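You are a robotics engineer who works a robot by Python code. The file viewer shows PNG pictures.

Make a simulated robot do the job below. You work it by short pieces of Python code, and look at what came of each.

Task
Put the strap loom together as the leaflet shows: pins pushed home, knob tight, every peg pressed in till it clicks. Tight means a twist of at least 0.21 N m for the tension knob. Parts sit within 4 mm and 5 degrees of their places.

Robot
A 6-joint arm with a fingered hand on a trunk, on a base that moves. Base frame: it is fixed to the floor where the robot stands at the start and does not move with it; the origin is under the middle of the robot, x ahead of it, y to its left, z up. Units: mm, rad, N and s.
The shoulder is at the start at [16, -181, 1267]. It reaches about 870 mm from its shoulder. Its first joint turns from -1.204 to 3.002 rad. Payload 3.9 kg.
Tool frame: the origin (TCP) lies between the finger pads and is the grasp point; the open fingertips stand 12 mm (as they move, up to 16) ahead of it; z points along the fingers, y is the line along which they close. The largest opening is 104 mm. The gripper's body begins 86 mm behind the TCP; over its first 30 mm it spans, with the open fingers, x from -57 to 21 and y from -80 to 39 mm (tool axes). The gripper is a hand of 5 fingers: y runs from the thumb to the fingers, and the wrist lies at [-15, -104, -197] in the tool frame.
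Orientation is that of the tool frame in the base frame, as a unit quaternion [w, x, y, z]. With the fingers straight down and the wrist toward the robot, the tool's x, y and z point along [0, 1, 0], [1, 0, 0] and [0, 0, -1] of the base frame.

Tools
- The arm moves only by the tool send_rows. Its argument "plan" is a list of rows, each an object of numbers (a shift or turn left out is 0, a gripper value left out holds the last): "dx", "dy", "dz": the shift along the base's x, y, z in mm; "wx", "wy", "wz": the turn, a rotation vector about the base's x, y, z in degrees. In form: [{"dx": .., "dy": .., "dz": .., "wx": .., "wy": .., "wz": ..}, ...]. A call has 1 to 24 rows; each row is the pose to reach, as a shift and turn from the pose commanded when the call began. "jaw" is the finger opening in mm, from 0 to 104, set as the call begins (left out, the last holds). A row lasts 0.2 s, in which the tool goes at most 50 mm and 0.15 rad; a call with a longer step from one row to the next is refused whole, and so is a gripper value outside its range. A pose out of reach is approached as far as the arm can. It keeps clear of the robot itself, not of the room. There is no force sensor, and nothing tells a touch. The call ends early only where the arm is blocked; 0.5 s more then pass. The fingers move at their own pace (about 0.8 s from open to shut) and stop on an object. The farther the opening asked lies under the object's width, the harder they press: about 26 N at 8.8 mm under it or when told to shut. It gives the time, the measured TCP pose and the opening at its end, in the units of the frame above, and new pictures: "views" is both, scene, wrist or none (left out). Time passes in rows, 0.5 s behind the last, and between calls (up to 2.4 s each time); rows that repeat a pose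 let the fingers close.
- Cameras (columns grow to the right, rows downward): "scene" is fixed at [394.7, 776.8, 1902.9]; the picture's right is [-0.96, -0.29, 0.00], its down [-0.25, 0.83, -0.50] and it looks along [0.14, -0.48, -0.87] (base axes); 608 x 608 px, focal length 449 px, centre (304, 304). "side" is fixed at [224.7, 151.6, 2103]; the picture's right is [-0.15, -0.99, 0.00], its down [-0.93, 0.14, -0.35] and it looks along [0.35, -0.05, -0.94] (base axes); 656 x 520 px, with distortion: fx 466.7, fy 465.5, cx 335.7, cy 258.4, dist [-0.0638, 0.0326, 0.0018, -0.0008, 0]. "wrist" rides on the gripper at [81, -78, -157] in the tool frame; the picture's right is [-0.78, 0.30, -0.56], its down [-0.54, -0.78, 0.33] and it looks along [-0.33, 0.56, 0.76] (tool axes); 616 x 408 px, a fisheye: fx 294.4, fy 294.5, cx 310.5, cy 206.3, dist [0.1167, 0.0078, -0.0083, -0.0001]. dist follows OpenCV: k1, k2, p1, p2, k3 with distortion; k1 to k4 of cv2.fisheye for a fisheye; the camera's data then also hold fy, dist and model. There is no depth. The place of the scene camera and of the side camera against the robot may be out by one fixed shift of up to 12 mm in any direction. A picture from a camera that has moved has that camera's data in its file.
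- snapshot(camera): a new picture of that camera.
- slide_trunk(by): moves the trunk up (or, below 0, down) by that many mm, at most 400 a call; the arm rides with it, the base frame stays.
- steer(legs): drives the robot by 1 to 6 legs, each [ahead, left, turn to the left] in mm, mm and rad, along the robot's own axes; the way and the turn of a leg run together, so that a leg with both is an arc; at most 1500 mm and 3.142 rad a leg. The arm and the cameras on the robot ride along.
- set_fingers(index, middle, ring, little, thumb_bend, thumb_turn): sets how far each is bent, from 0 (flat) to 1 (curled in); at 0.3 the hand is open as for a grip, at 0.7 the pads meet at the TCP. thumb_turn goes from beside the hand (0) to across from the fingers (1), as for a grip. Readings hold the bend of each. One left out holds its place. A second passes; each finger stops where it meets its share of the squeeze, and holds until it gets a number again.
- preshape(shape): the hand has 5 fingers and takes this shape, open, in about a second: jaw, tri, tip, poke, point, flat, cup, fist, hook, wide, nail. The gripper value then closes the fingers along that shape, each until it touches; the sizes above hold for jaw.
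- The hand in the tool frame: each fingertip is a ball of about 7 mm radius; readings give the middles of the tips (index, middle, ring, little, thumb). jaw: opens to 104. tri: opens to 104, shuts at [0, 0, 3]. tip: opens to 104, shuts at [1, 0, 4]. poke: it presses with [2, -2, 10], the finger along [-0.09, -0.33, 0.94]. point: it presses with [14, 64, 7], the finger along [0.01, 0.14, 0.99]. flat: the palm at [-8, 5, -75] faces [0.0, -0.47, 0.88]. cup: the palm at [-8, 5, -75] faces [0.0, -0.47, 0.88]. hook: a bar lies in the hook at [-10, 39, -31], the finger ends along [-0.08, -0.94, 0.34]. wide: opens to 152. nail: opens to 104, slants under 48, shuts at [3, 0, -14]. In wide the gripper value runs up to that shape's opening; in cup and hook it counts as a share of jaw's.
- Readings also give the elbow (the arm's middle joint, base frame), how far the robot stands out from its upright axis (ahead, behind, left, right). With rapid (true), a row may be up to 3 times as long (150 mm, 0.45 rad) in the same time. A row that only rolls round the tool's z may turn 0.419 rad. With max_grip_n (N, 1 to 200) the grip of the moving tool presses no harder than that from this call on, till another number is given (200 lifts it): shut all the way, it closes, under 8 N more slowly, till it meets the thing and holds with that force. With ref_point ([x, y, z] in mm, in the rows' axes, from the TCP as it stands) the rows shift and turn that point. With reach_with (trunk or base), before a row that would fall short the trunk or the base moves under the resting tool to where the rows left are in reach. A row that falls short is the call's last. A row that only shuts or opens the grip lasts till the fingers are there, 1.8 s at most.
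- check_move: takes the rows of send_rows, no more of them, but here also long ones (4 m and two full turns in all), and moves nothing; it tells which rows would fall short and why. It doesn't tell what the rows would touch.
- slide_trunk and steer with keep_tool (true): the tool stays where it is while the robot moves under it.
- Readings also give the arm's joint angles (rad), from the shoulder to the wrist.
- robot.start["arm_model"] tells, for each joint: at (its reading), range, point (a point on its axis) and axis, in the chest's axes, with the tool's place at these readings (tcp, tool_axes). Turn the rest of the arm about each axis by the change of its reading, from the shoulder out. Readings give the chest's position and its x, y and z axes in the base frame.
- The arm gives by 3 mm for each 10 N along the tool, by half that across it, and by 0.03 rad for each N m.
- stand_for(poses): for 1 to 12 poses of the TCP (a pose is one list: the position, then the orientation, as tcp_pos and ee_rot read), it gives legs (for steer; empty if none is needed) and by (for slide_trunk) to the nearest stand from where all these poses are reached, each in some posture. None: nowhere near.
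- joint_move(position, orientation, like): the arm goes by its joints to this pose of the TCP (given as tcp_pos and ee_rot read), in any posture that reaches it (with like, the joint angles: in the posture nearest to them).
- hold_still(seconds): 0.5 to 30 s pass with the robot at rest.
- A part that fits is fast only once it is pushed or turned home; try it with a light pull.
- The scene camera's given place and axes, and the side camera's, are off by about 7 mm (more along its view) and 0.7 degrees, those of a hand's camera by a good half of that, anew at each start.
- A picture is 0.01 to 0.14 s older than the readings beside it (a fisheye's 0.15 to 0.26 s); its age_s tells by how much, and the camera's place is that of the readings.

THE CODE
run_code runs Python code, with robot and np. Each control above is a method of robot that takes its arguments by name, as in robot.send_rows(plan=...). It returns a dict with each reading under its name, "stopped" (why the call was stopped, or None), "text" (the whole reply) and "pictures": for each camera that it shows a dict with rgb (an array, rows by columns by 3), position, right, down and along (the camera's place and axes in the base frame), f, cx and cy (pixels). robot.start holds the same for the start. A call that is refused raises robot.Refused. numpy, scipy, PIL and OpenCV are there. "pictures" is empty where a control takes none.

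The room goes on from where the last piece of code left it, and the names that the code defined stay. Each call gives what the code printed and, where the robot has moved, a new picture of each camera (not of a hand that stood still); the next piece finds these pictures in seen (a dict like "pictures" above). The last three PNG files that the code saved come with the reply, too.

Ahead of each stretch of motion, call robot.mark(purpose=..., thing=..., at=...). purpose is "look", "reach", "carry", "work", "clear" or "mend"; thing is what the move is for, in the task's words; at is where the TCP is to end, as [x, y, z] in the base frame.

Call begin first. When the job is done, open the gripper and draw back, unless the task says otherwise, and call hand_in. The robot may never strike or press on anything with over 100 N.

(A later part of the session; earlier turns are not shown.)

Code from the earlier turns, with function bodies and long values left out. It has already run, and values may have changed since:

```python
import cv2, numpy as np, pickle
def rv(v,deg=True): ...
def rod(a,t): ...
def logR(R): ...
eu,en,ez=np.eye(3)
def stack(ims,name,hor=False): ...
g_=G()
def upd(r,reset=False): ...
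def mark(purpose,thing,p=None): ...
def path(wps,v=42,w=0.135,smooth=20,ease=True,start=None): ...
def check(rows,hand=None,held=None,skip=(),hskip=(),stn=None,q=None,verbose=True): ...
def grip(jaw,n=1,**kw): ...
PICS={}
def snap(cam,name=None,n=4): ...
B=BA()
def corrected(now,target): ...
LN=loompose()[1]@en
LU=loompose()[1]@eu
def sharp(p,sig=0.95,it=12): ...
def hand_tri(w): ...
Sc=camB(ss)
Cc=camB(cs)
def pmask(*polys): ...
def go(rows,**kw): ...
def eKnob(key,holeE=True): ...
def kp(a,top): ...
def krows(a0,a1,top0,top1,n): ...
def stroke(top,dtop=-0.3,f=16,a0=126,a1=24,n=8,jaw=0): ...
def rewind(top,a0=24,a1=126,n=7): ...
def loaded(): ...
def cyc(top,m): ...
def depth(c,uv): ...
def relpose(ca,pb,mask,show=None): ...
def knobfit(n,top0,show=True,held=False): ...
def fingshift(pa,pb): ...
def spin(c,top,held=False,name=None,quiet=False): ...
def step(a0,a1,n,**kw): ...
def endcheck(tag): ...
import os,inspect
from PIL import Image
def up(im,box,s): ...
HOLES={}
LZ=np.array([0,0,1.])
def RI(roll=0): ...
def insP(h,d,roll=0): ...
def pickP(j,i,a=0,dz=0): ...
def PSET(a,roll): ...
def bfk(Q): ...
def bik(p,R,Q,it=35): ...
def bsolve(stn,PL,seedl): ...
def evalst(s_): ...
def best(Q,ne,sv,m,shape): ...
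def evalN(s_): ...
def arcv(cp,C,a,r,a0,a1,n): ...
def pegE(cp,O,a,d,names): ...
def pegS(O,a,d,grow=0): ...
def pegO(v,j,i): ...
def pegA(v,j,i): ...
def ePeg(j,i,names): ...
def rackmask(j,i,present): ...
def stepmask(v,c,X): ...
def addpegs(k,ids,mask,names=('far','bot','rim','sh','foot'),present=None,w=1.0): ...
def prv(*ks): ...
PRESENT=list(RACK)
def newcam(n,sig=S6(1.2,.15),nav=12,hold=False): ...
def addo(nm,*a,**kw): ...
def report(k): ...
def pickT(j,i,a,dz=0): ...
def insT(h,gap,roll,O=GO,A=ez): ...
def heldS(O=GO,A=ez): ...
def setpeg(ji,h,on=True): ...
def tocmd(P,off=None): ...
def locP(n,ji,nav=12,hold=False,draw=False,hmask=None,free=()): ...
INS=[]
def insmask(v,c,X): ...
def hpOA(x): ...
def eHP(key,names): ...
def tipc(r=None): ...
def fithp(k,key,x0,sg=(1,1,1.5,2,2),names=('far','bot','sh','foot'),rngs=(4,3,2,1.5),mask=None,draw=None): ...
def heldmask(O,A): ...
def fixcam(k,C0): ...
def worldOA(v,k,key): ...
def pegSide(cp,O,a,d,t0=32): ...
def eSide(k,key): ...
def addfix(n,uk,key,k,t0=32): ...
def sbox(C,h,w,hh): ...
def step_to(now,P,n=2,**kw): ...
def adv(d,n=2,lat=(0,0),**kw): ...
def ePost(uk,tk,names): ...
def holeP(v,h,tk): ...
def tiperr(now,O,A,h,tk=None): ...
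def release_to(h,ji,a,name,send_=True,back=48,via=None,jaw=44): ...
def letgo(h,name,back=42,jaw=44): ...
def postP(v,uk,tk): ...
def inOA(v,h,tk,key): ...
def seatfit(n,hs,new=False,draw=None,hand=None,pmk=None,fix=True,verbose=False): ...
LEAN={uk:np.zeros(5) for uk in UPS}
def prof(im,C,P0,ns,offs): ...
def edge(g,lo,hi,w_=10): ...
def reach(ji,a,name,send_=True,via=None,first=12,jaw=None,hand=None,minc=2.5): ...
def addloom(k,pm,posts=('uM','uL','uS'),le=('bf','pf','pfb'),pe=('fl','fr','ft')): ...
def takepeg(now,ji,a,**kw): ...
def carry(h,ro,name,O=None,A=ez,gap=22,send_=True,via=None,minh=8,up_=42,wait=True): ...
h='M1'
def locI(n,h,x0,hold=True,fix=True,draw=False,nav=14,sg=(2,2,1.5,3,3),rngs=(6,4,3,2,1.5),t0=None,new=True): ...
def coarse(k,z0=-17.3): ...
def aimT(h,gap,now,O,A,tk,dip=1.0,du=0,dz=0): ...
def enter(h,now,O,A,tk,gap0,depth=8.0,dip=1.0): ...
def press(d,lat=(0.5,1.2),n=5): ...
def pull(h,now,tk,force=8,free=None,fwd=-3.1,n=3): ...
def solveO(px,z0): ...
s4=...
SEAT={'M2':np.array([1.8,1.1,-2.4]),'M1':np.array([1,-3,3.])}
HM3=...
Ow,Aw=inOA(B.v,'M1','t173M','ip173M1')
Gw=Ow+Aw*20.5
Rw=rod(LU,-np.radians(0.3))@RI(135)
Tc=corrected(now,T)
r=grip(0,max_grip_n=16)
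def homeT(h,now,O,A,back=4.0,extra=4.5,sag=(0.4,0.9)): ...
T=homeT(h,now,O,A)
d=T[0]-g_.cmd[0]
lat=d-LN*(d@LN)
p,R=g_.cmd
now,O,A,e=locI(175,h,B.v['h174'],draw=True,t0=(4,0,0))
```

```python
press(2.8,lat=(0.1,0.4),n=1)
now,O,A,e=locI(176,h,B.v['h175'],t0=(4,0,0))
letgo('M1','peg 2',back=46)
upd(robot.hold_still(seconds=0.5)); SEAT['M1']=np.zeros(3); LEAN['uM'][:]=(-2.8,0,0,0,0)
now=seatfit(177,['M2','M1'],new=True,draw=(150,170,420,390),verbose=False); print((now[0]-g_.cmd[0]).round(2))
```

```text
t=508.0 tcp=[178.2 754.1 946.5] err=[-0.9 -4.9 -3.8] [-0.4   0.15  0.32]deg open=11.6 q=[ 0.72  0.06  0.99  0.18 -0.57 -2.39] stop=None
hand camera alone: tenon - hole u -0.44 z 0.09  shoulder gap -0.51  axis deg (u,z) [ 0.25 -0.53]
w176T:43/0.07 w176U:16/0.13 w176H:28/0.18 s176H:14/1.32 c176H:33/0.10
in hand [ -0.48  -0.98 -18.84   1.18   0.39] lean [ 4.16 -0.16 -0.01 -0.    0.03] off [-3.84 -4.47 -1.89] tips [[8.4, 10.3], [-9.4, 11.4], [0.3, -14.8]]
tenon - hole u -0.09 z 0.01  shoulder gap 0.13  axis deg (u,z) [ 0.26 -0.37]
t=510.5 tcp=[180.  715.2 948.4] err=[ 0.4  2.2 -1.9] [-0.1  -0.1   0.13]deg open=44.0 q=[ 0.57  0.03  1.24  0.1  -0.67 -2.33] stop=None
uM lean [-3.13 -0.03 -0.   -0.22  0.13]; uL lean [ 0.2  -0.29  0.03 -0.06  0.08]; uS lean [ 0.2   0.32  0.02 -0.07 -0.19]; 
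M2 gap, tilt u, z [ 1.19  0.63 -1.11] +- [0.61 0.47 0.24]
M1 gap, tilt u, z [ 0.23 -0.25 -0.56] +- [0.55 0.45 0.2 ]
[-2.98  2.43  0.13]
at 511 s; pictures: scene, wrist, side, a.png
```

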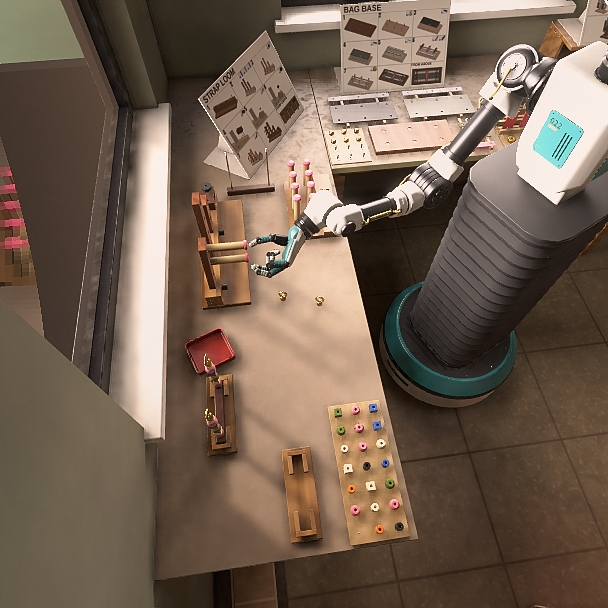

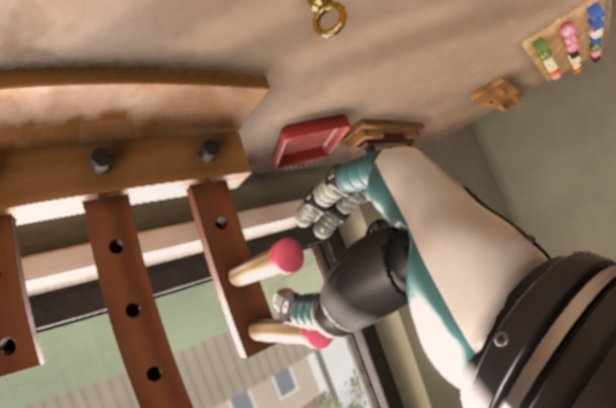

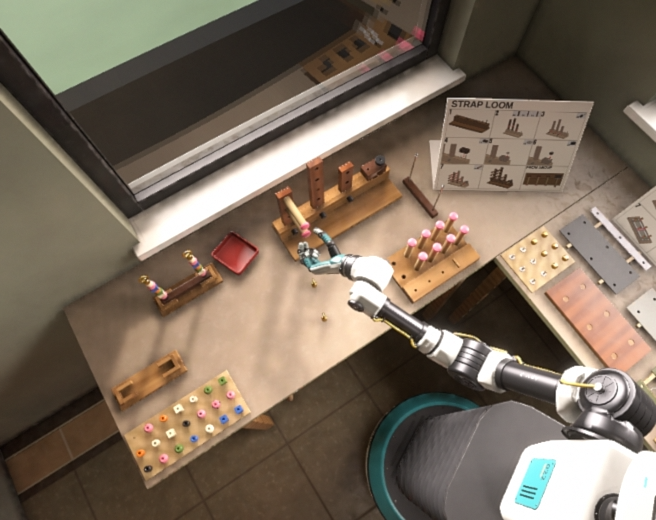

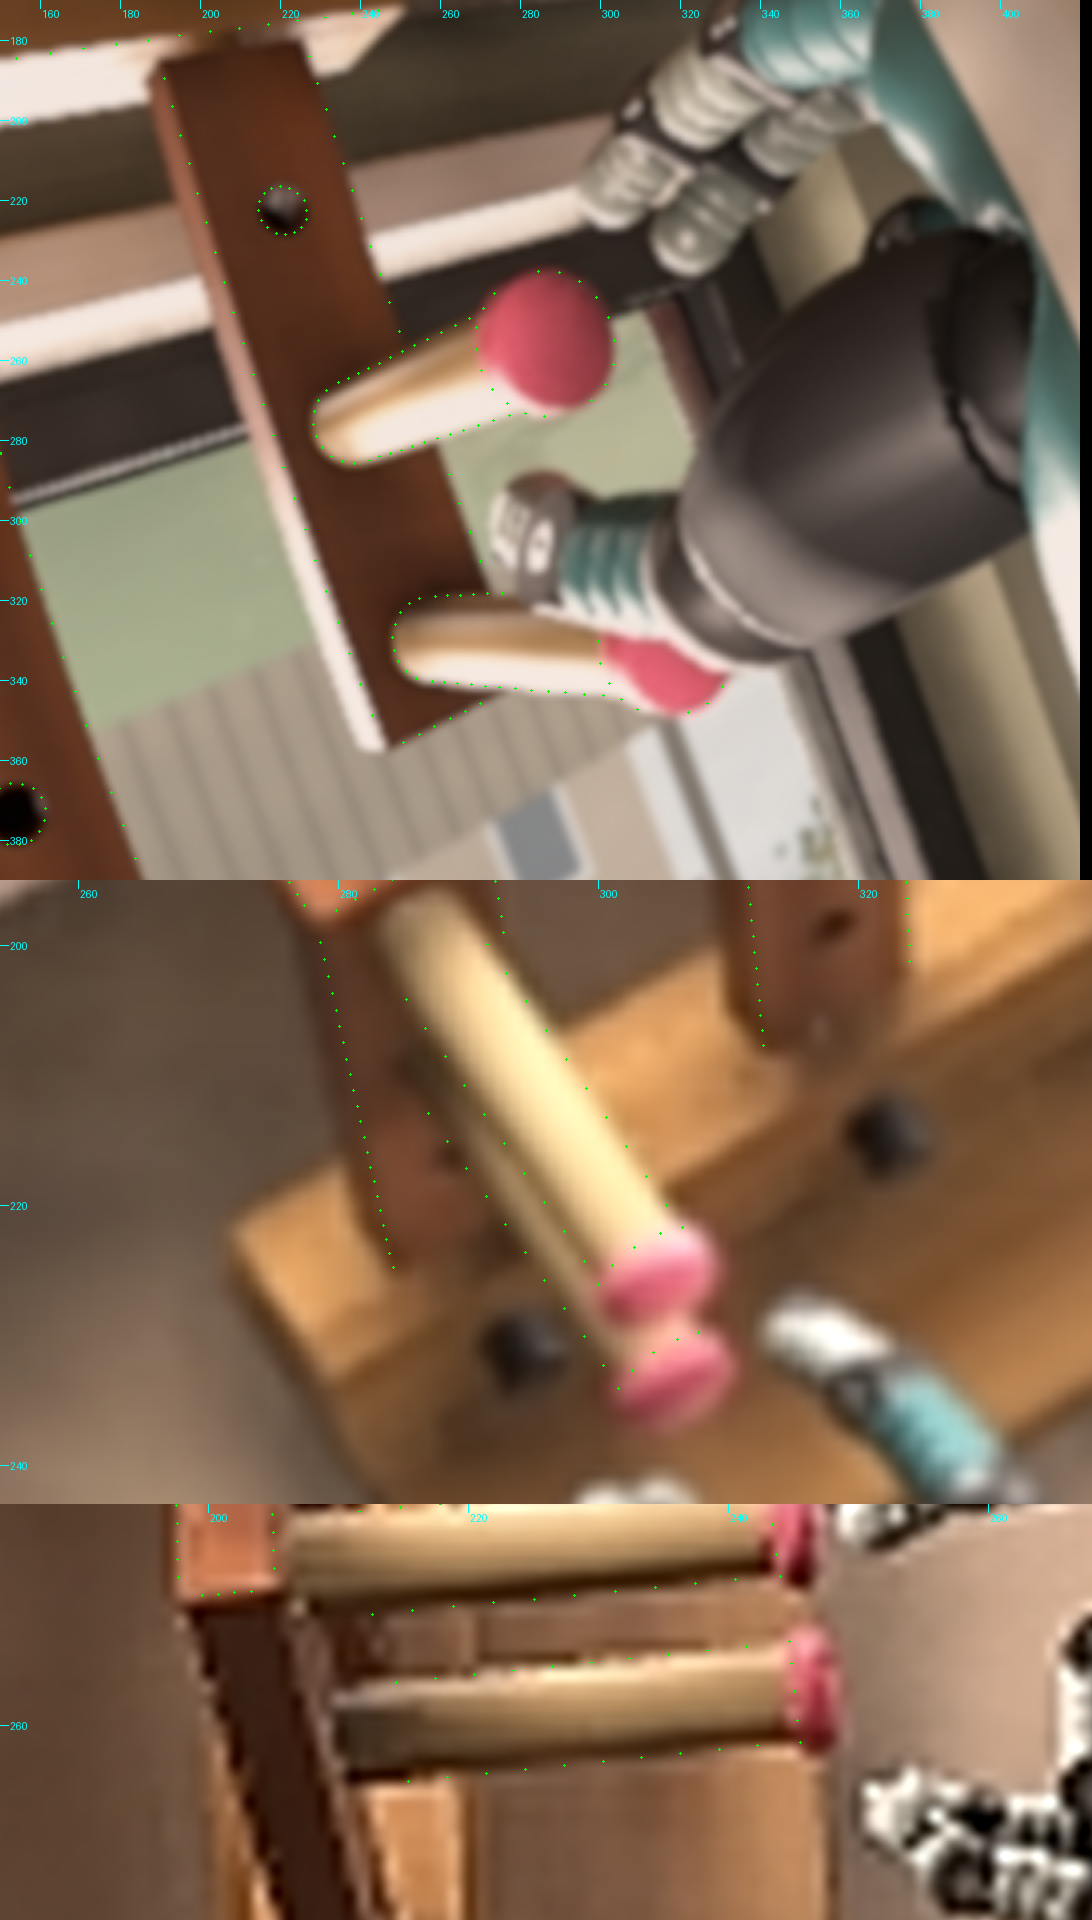

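```python
GO=np.array([0.3,0.3,-17.]); OFFP=(np.array([-3.6,1.1,1.3]),rv(np.array([-0.07,-0.2,-0.1])))
ji=(1,1); A0=138
reach(ji,A0,'peg 3')
c,now,names=locP(178,ji,nav=14,hold=True)
```

```text
rows=18 ikerr=0.0 marg=0.32 sv=-97..-63 dq=0.16 arm=(130.0, 'pgh03', 17) hand=(12.6, 'pgh12', 30, 17) held=(1000000000.0,) qend=[ 0.22  0.79  1.59  1.03 -1.18 -0.39]
end [[-1.0, 1.0, 59.0], [-0.0, 0.0, 20.0], [0.0, 0.0, 6.0]]
t=515.2 tcp=[426.3 572.7 877.1] err=[ 0.   1.5 -0.6] [-0.2   0.02  0.26]deg open=44.0 q=[ 0.21  0.79  1.6   1.03 -1.18 -0.39] stop=None
w178p11:28/0.18 w178p01:49/0.23 w178p12:22/0.33 w178p02:50/0.32 w178p13:16/0.27 w178L:69/0.12 w178m:29/0.06 w178y:16/0.08 w178l:65/0.11 w178x:64/0.12 w178s:26/0.08 w178z:21/0.32 w178O:36/0.24
w178 [423.1 571.7 878.2] -cmd [-3.19  0.54  0.48] [-0.29 -0.1   0.08] sd [0.04 0.06 0.12]
peg in tool [  0.23   0.96 -17.82] [-0.23  0.07]
at 516 s; pictures: scene, wrist, side
```

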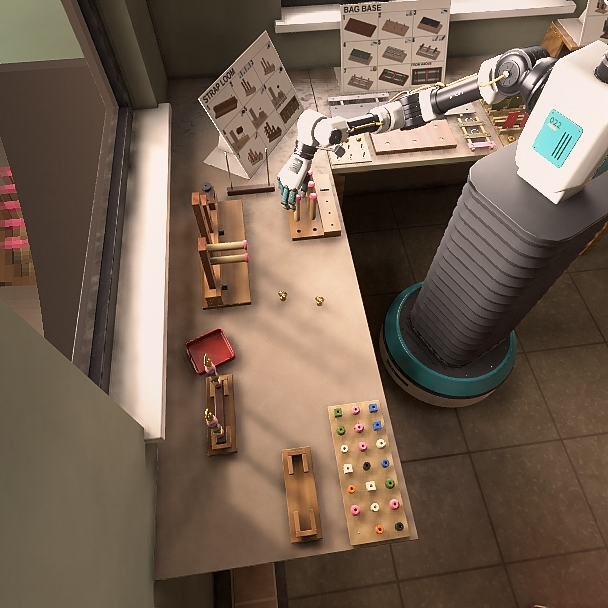

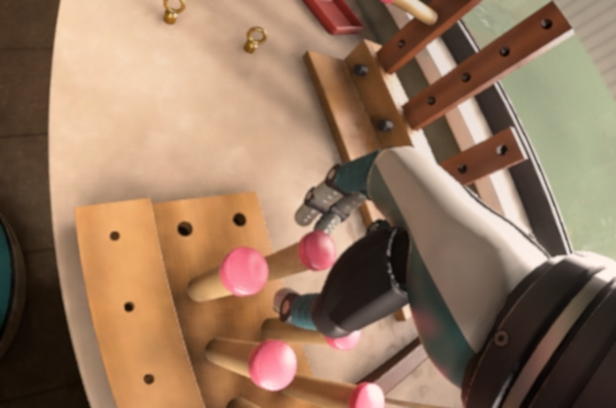

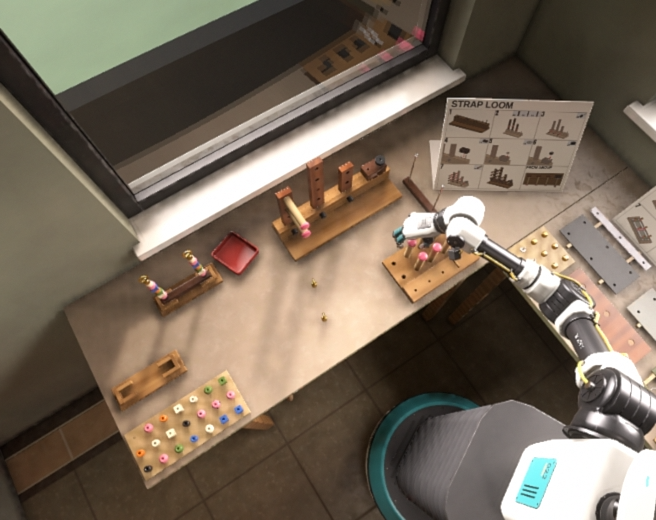

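```python
def close16():
    r=grip(0,max_grip_n=16); c_,rad=tipc(); print(np.round(r['fingertips'],1)[[0,1,4]].tolist(),c_.round(1),rad.round(1))
    assert 9<r['opening']<16 and np.abs(c_).max()<4
def insT(h,gap,roll,O=GO,A=ez,dip=1.0):
    R=rod(LU,-np.radians(dip if h!='B' else 0))@RI(roll); return HOLES[h]-LN*(gap-10)-R@(O+ez*(B.v['pg'][3]+10)),R
close16(); PRESENT.remove(ji); h='M0'
carry(h,135,'peg 3',up_=46,wait=False,gap=21)
now,O,A,e=locI(179,h,np.r_[0,0,-17.8,0,0],draw=True)
```

```text
t=517.4 tcp=[426.3 572.8 877.3] err=[ 0.1  1.6 -0.4] [-0.2   0.02  0.26]deg open=11.0 q=[ 0.21  0.79  1.6   1.03 -1.18 -0.39] stop=None
[[9.8, 6.8, 4.4], [-9.2, 12.6, 4.4], [0.2, -15.6, 2.5]] [-3. -1.] 15.0
rows 19 marg 0.26 sv -50 arm (132.4, 'pgh01', 17) hand (23.9, 'pgh01', 91, 0) held (12.4, 'upM', 50)
t=521.8 tcp=[180.4 727.6 891.8] err=[ 0.9  0.5 -0.9] [ 0.15 -0.29 -0.07]deg open=8.3 q=[ 0.62  0.03  0.99  0.15 -0.48 -2.38] stop=None
[[9.3, 5.8, 4.5], [-8.2, 11.7, 4.2], [0.2, -15.6, 2.5]]
hand camera alone: tenon - hole u 0.10 z 0.50  shoulder gap 22.75  axis deg (u,z) [ 0.42 -3.  ]
w179T:33/0.04 w179U:4/0.14 w179H:30/0.13 s179H:18/0.99 c179H:34/0.07
in hand [ -3.7   -2.37 -18.38   1.26   0.76] lean [-3.2   0.08 -0.08 -0.03 -0.14] off [-2.68  0.74 -0.41] tips [[9.3, 5.8], [-8.2, 11.7], [0.2, -15.6]]
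tenon - hole u 0.13 z 0.66  shoulder gap 22.65  axis deg (u,z) [ 0.35 -3.52]
at 522 s; pictures: scene, wrist, side, a.png
```

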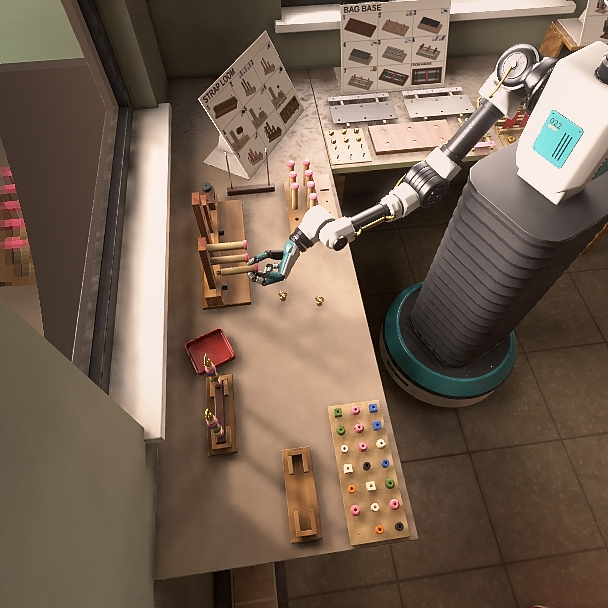

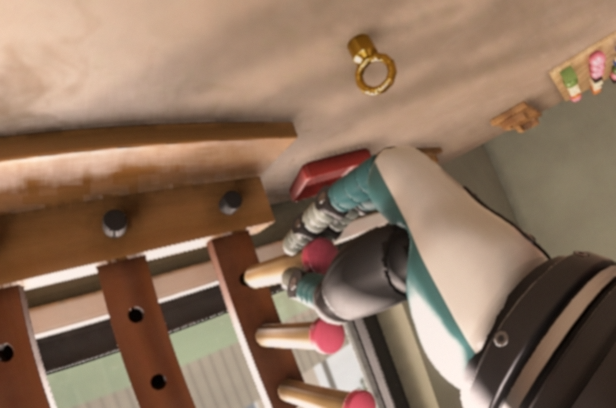

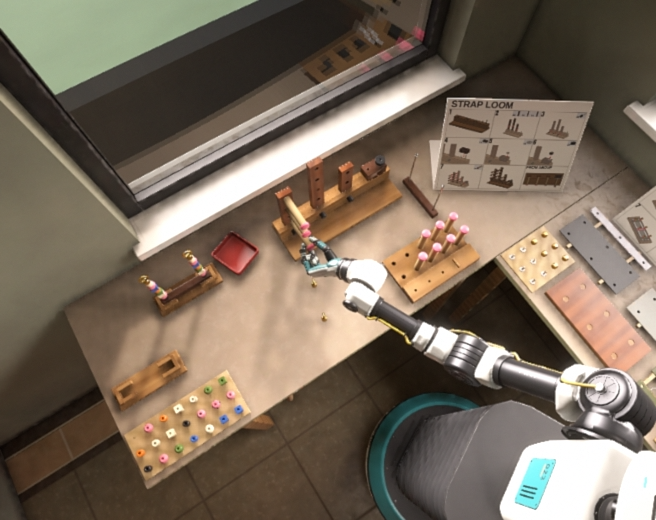

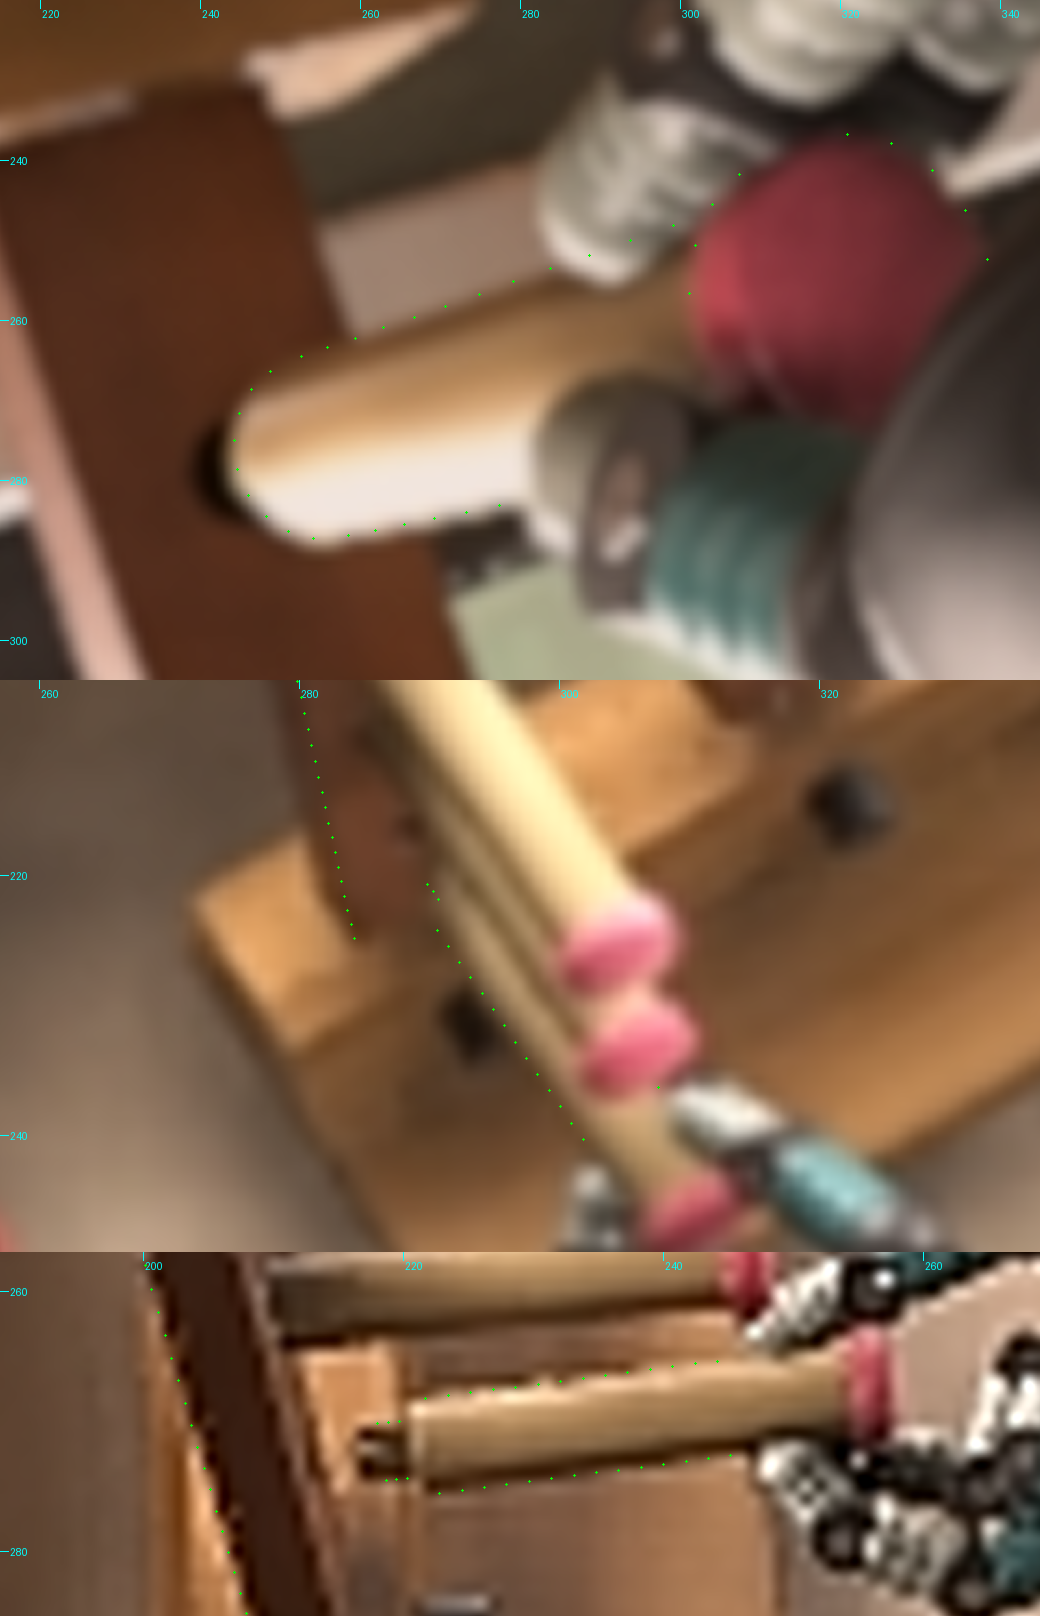

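```python
def travel(h,tk): return 0 if h=='B' else (3.9-B.v[tk][0])/200*(69+55*int(h[1]))
def enter(h,now,O,A,tk,gap0,depth=8.6,dip=1.0):
    dip=0 if h=='B' else dip; d1=depth-travel(h,tk); g0=max(13.5,gap0-6); gs=[g0]+list(np.linspace(g0,d1,max(3,int(np.ceil((g0-d1)/4.5))+1))[1:])
    rows=[corrected(now,aimT(h,g,now,O,A,tk,dip)) for g in gs]
    if np.linalg.norm(logR(rows[0][1]@g_.cmd[1].T))>0.035: rows=path([rows[0]],v=50,w=0.035,smooth=0,ease=False)+rows[1:]
    print('move',((rows[-1][0]-g_.cmd[0])@np.array([LU,LN,LZ]).T).round(1),np.degrees(logR(rows[0][1]@g_.cmd[1].T)).round(1),np.round(gs,1)); return go(rows)
mark('work','peg 3',g_.cmd[0]+LN*30)
enter(h,now,O,A,'t179',e[1])
now,O,A,e=locI(180,h,B.v['h179'],t0=(3.5,0,0))
```

```text
move [ 0.4 16.6 -2.9] [1.6 0.  0.3] [16.7 13.2  9.7  6.1]
t=523.3 tcp=[179.3 743.  888.2] err=[-0.5 -0.7 -1.5] [-0.09  0.01  0.01]deg open=8.3 q=[ 0.68  0.05  0.87  0.22 -0.4  -2.45] stop=None
hand camera alone: tenon - hole u -0.15 z 0.05  shoulder gap 9.45  axis deg (u,z) [ 0.24 -0.34]
w180T:32/0.08 w180U:0/-1.00 w180H:29/0.13 s180H:13/1.08 c180H:34/0.09
in hand [ -3.8   -2.37 -18.26   1.47   0.53] lean [ 3.66 -0.19 -0.04 -0.05 -0.14] off [-3.13 -0.72 -0.14] tips [[9.3, 5.8], [-8.2, 11.7], [0.1, -15.6]]
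tenon - hole u 0.04 z -0.03  shoulder gap 9.87  axis deg (u,z) [ 0.23 -0.03]
at 524 s; pictures: scene, wrist, side
```

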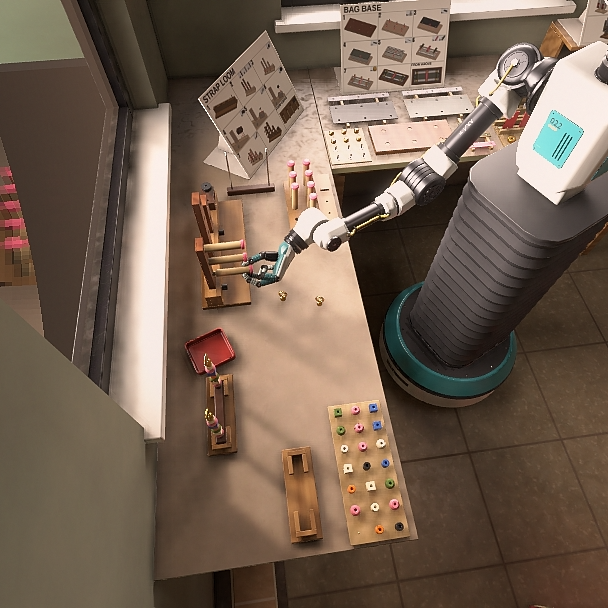

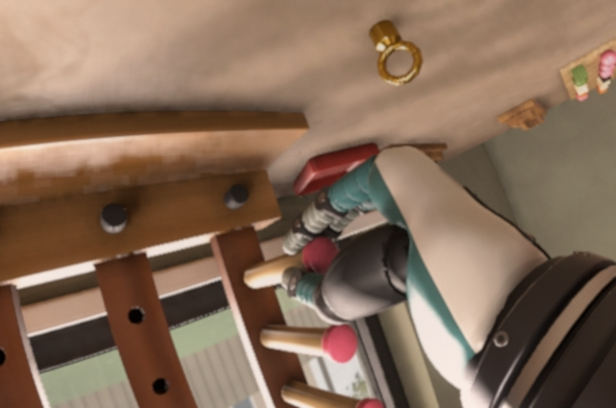

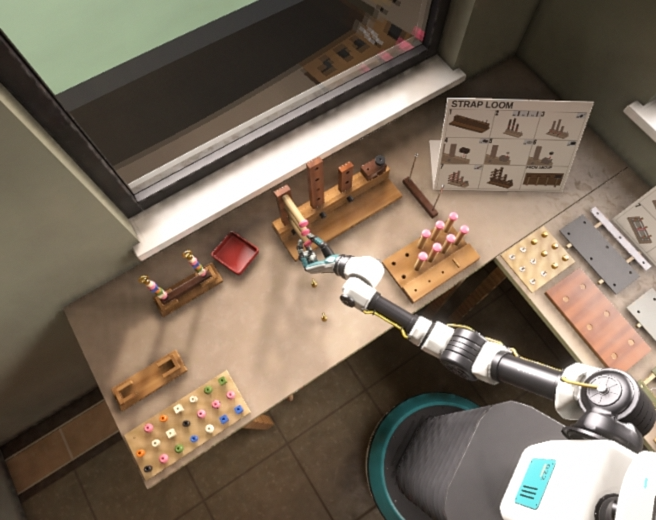

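```python
def press(d,lat=(0.5,1.2),n=5,**kw):
    p,R=g_.cmd; l=LU*lat[0]+LZ*lat[1]
    return go([(p+(LN*d+l)*(i+1)/n,R) for i in range(n)],**kw)
press(16.5,lat=(1.2,1.6),max_grip_n=23)
now,O,A,e=locI(181,h,B.v['h180'],t0=(4,0,0))
```

```text
t=525.5 tcp=[180. 762. 892.] err=[-0.9  1.8  0.7] [-0.03  0.   -0.14]deg open=0.0 q=[ 0.77  0.06  0.74  0.3  -0.36 -2.52] stop=None
hand camera alone: tenon - hole u -8.66 z 3.59  shoulder gap -8.19  axis deg (u,z) [-4.55 -1.73]
w181T:32/0.06 w181U:0/-1.00 w181H:21/0.62 s181H:2/1.08 c181H:30/0.60
in hand [ -6.41  -6.56 -20.01  -1.08   5.2 ] lean [ 3.68  0.12 -0.04  0.07 -0.12] off [-3.63  0.95 -0.47] tips [[10.2, -0.2], [-5.8, 5.7], [0.3, 0.0]]
tenon - hole u -7.12 z 3.80  shoulder gap -6.03  axis deg (u,z) [-4.92 -1.49]
at 527 s; pictures: scene, wrist, side
```

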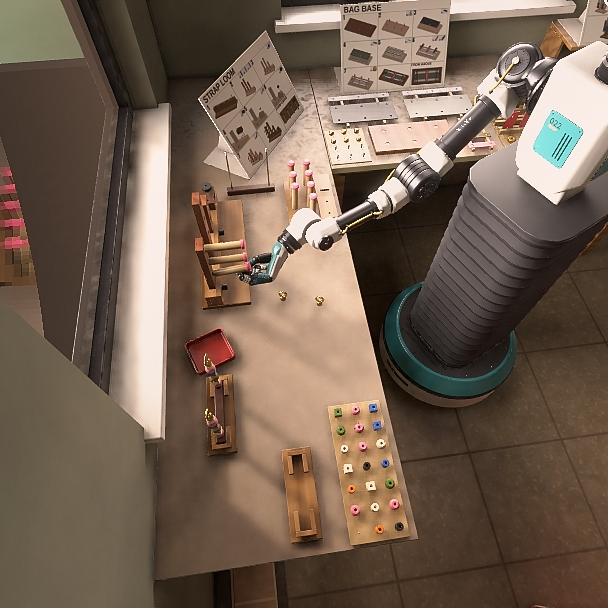

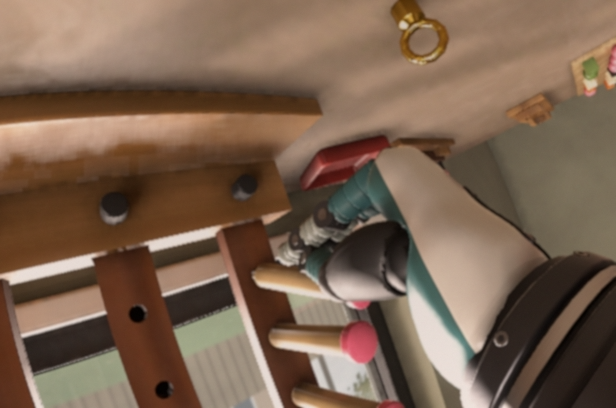

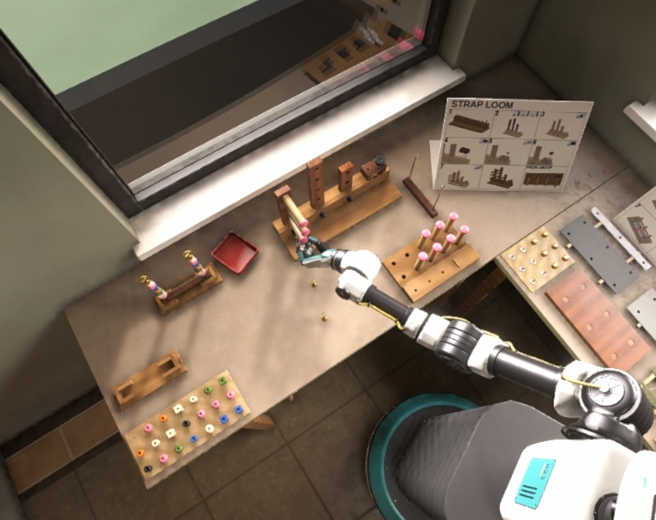

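```python
k='w181'; print(g_.r['fingertips'],g_.r['bend'])
snap('side','s181',n=16); snap('scene','c181',n=16)
stack([Image.fromarray(up(sharp(PICS[k]),(220,190,400,370),6)),Image.fromarray(up(PICS['s181']['rgb'],sbox(Sc,h,42,26),13)),Image.fromarray(up(PICS['c181']['rgb'],sbox(Cc,h,42,24),13))],'a.png');
```

```text
[[10.2, -0.2, 3.0], [-5.8, 5.7, 4.6], [-24.5, -5.8, -63.9], [-37.2, -7.2, -68.6], [0.3, 0.0, 1.3]] [0.71, 0.7, 1.0, 1.0, 0.74, 1.0]
at 527 s; pictures: none, as the robot has not moved
```

View /tmp/a.png

```text
The path /tmp/a.png does not exist. Please provide a valid path.
```

```python
Image.fromarray(up(sharp(PICS[k]),(220,190,400,370),6)).save('b.png')
Image.fromarray(np.vstack([up(PICS['s181']['rgb'],sbox(Sc,h,42,30),13),up(PICS['c181']['rgb'],sbox(Cc,h,42,28),13)])).save('c.png'); print(os.getcwd())
```

```text
/workdir/runs/start0
at 527 s; pictures: b.png, c.png
```

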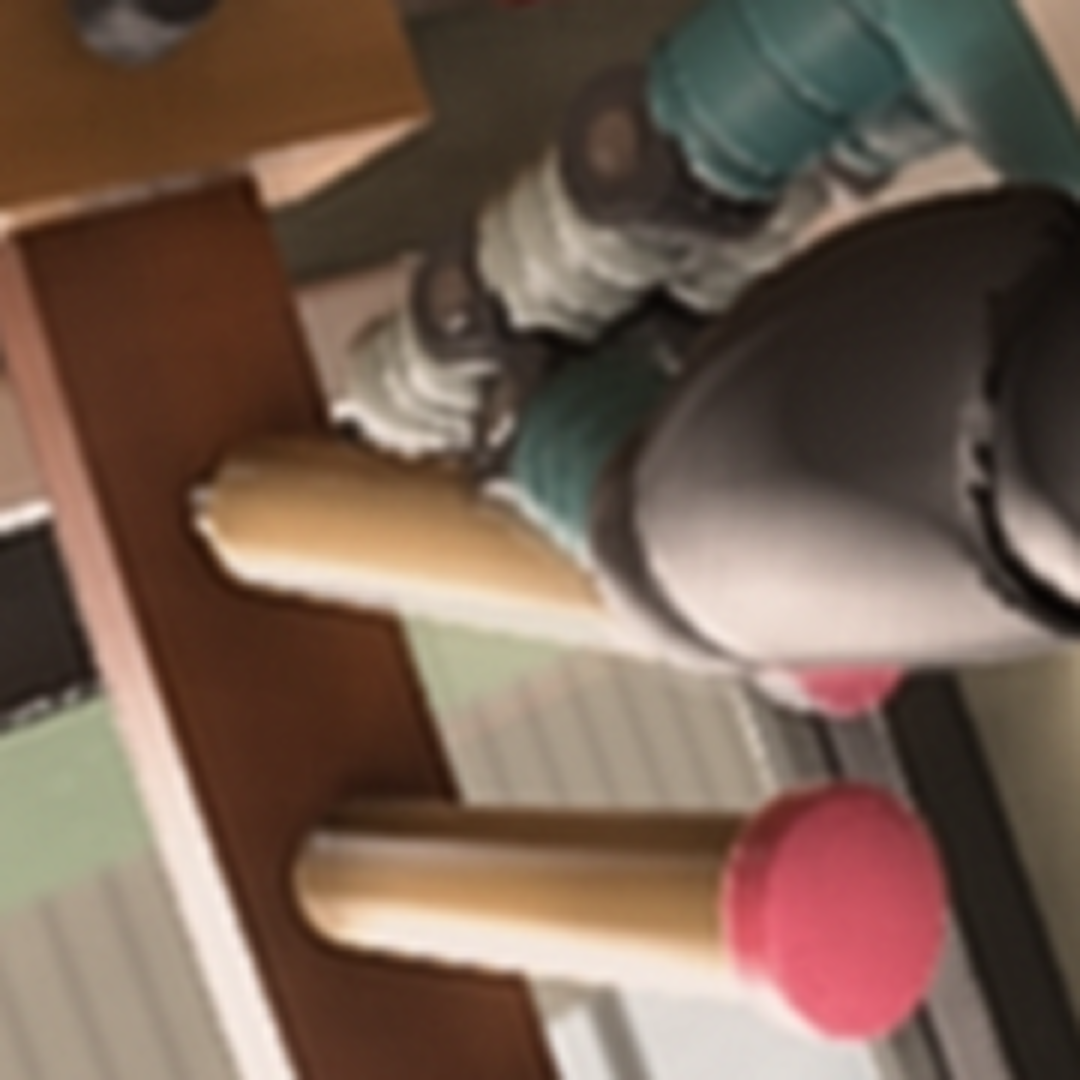

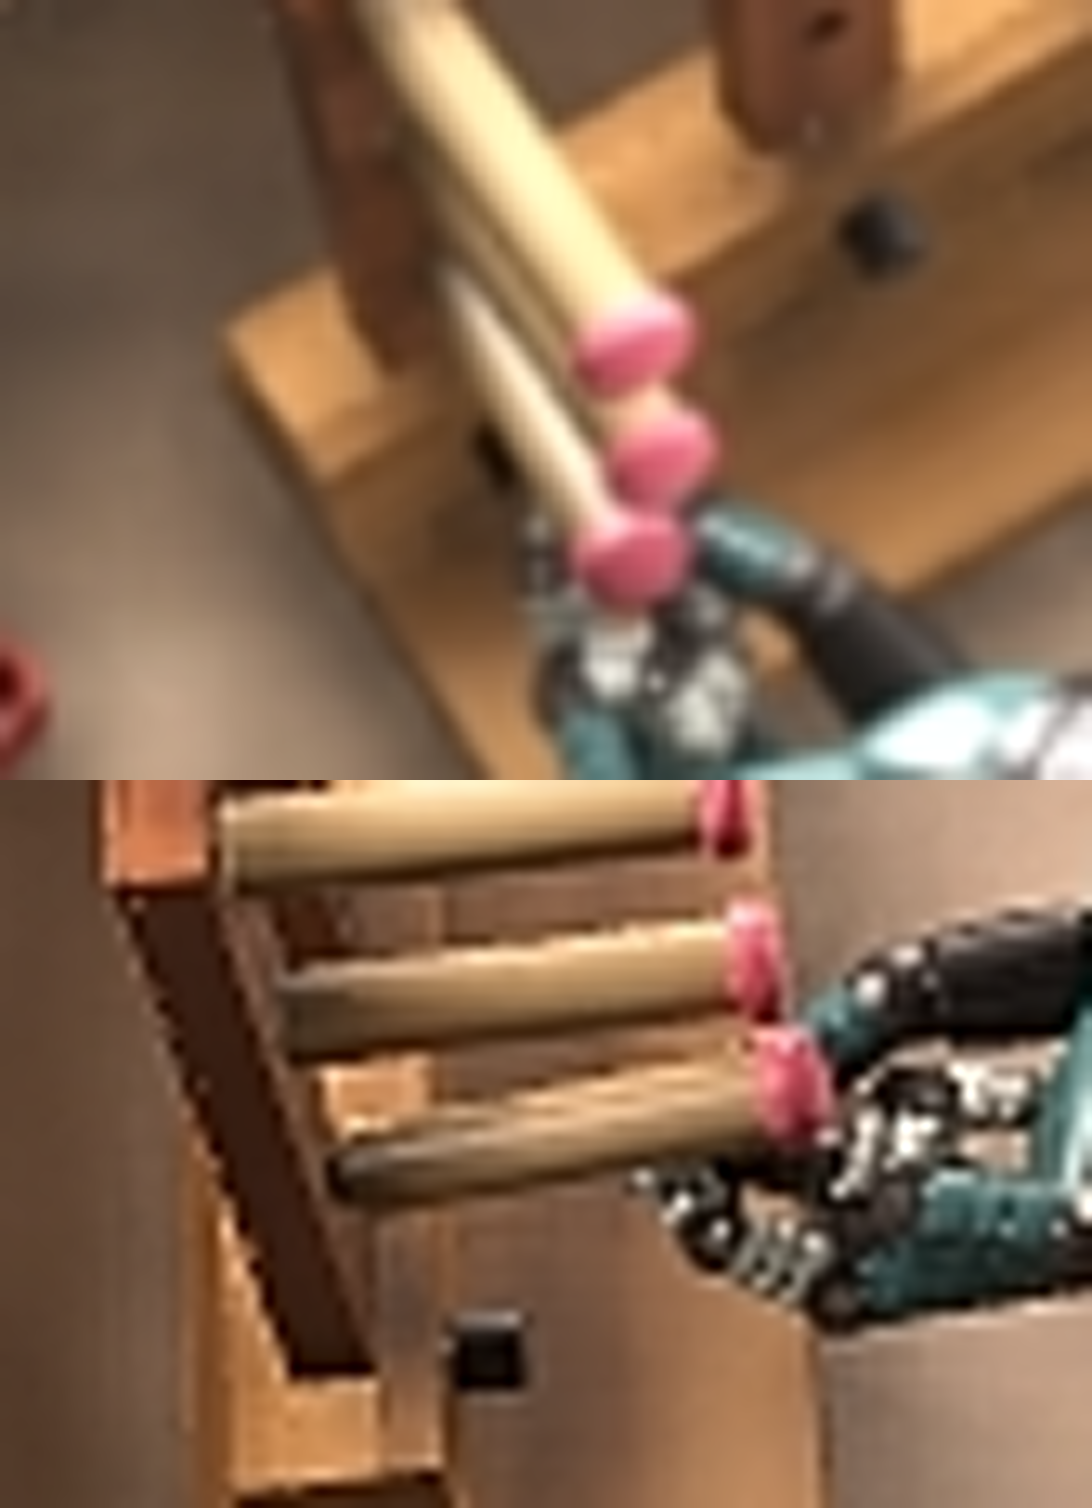

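```python
INS.append('M0'); LEAN['uM'][:]=(3.7,0,0,0,0)
HM4=[(274,262),(275,245),(300,205),(335,160),(380,142),(420,142),(616,262),(616,408),(460,408),(405,305),(345,302),(322,290),(302,274)]
for g0 in([6,4,-12],[6,6,-14]):
    SEAT['M0']=np.array(g0,float); s4b=open('peg4.py').read().replace('[3,3,3]','[8,15,15]'); exec(s4b)
    now=seatfit(181,['M2','M1','M0'],draw=(200,190,420,380),pmk=pmask(HM4),hand=hand_tri(0),verbose=False)
Ow,Aw=inOA(B.v,'M0','t181M','ip181M0'); Ot,At=now[1].T@(Ow-now[0]),now[1].T@Aw; print('peg in tool',Ot.round(1),np.degrees(At[:2]).round(1),'at tips',(Ot+At*(3-Ot[2])/At[2]).round(1),(now[0]-g_.cmd[0]).round(2))
```

```text
Traceback (most recent call last):
  File "code367", line 6, in <module>
    now=seatfit(181,['M2','M1','M0'],draw=(200,190,420,380),pmk=pmask(HM4),hand=hand_tri(0),verbose=False)
IndexError: boolean index did not match indexed array along axis 0; size of axis is 42 but size of corresponding boolean axis is 51
at 527 s; pictures: none, as the robot has not moved
```

```python
sp=open('peg.py').read().replace("if nm=='far' and s<0.8:","if nm=='FAR' or nm=='far' and s<0.8:").replace("if nm=='sh' and s>0.22:","if nm=='SH' or nm=='sh' and s>0.22:").replace("if nm=='foot' and s>0.22:","if nm=='FOOT' or nm=='foot' and s>0.22:")
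open('peg.py','w').write(sp); exec(sp)
s4b=s4b.replace("eI(h,('far','bot','sh','foot'))","eI(h,('FAR','bot','SH','FOOT'))"); open('peg4.py','w').write(s4b); exec(s4b)
for g0 in([6,4,-12],[6,6,-14]):
    SEAT['M0']=np.array(g0,float)
    now=seatfit(181,['M2','M1','M0'],draw=(200,190,420,380),pmk=pmask(HM4),hand=hand_tri(0),verbose=False)
Ow,Aw=inOA(B.v,'M0','t181M','ip181M0'); Ot,At=now[1].T@(Ow-now[0]),now[1].T@Aw; print('peg in tool',Ot.round(1),np.degrees(At[:2]).round(1),'at tips',(Ot+At*(3-Ot[2])/At[2]).round(1),(now[0]-g_.cmd[0]).round(2))
```

```text
uM lean [ 3.58  0.23  0.02 -0.11 -0.04]; uL lean [ 0.1  -0.34 -0.01 -0.06  0.1 ]; uS lean [ 0.07  0.24  0.02  0.03 -0.11]; 
M2 gap, tilt u, z [ 0.71  0.81 -1.35] +- [0.47 0.57 0.36]
M1 gap, tilt u, z [-0.12 -0.07 -0.56] +- [0.45 0.45 0.22]
M0 gap, tilt u, z [  8.66   0.7  -12.04] +- [0.68 0.52 0.29]
uM lean [ 3.58  0.2   0.03 -0.12 -0.  ]; uL lean [ 0.09 -0.35 -0.   -0.05  0.11]; uS lean [ 0.06  0.22  0.02  0.03 -0.1 ]; 
M2 gap, tilt u, z [ 0.69  0.98 -1.43] +- [0.47 0.54 0.37]
M1 gap, tilt u, z [-0.14 -0.05 -0.55] +- [0.45 0.45 0.22]
M0 gap, tilt u, z [  7.44   6.23 -14.86] +- [0.51 0.56 0.32]
peg in tool [-29.9 -12.8 -29.4] [15.8  6.8] at tips [-20.5  -8.8   3. ] [-3.76  1.21 -0.65]
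at 527 s; pictures: a.png
```

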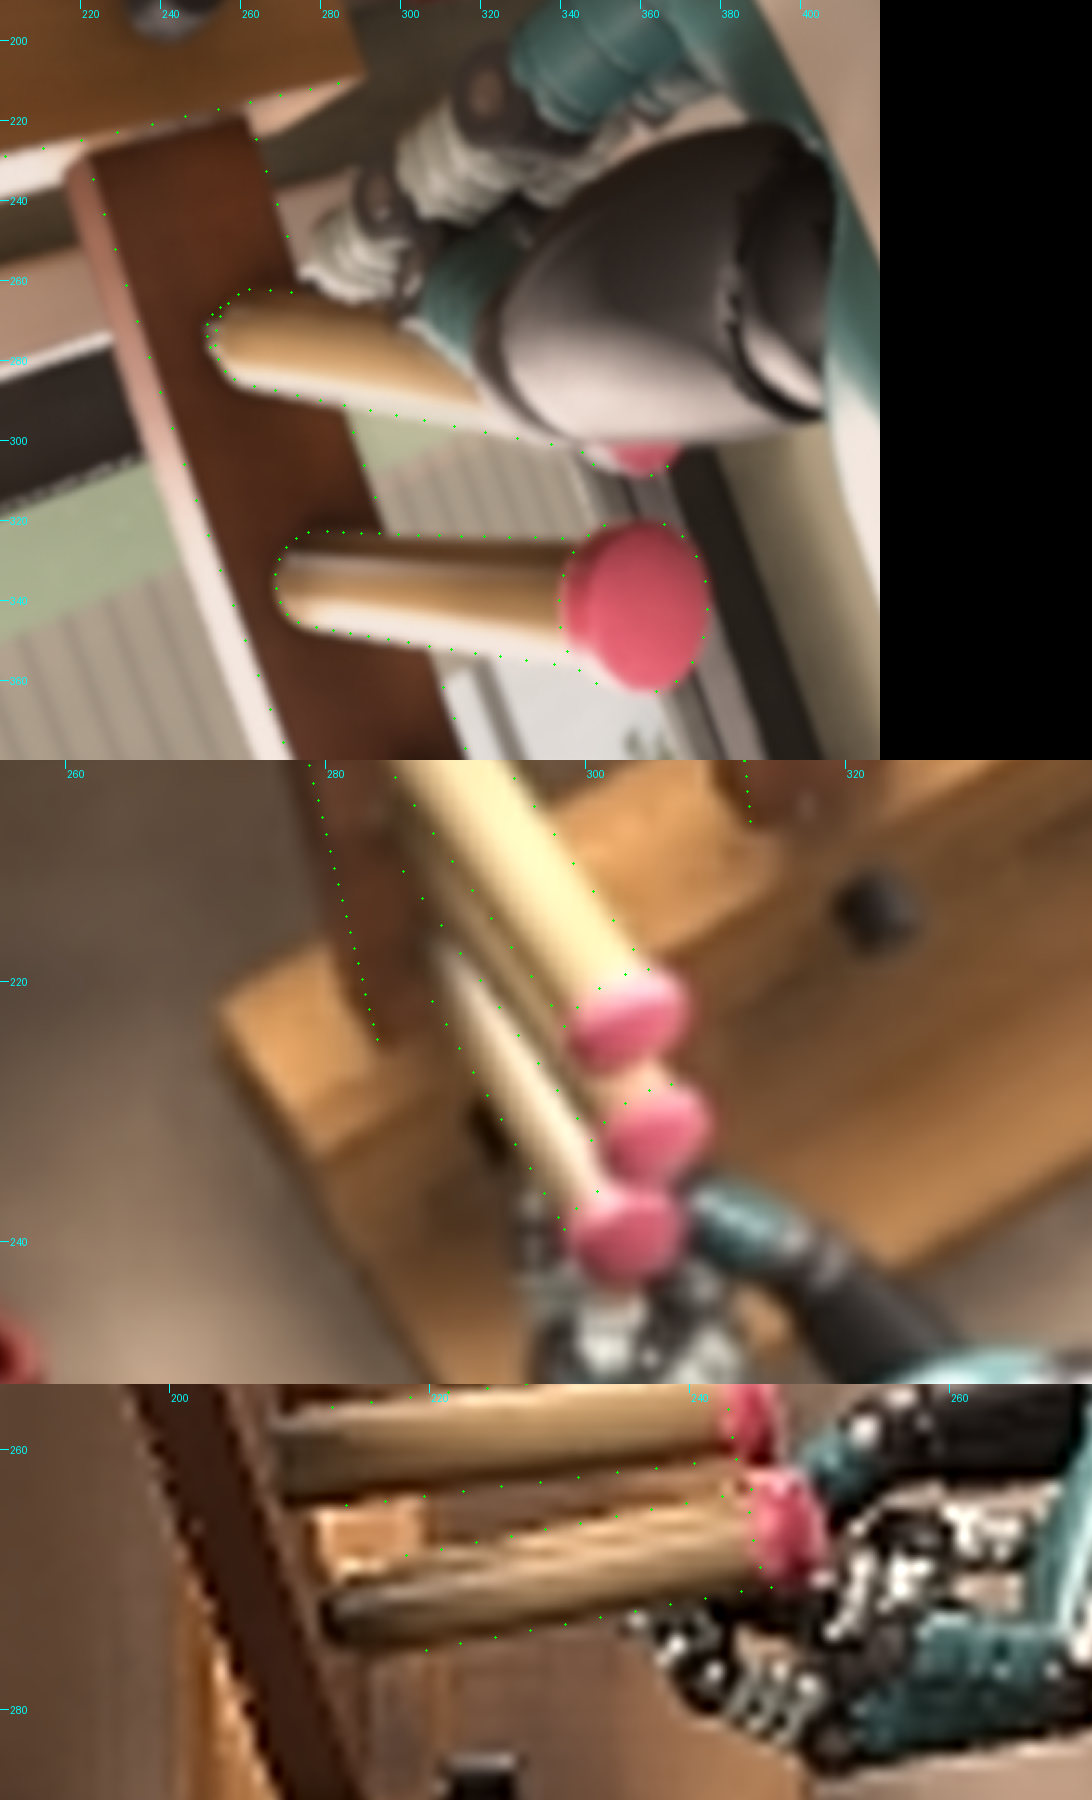

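```python
mark('mend','peg 3',g_.cmd[0]-LN*13); p,R=g_.cmd
go([(p-LN*6,R),(p-LN*13,R)]); upd(robot.hold_still(seconds=0.5))
LEAN['uM'][0]=0
now=seatfit(182,['M1','M0'],new=True,draw=(200,190,420,380),pmk=pmask(HM4),hand=hand_tri(0),verbose=False)
Ow,Aw=inOA(B.v,'M0','t182M','ip182M0'); Ot,At=now[1].T@(Ow-now[0]),now[1].T@Aw; print('peg in tool',Ot.round(1),np.degrees(At[:2]).round(1),'at tips',(Ot+At*(3-Ot[2])/At[2]).round(1),(now[0]-g_.cmd[0]).round(2))
```

```text
t=527.6 tcp=[180.8 747.9 890.8] err=[-0.2  0.6 -0.5] [-0.09  0.01  0.01]deg open=0.0 q=[ 0.7   0.05  0.85  0.24 -0.4  -2.47] stop=None
uM lean [ 3.43 -0.01 -0.   -0.21 -0.12]; uL lean [ 0.07 -0.35 -0.   -0.05  0.14]; uS lean [ 0.02  0.21  0.01  0.09 -0.03]; 
M1 gap, tilt u, z [ 0.4  -0.09 -0.53] +- [0.5  0.46 0.23]
M0 gap, tilt u, z [  7.29   6.43 -13.27] +- [0.58 0.64 0.33]
peg in tool [-28.5  -9.1 -17.5] [14.9  5.4] at tips [-23.   -7.1   3. ] [-2.89  1.61 -0.12]
at 535 s; pictures: scene, wrist, side, a.png
```

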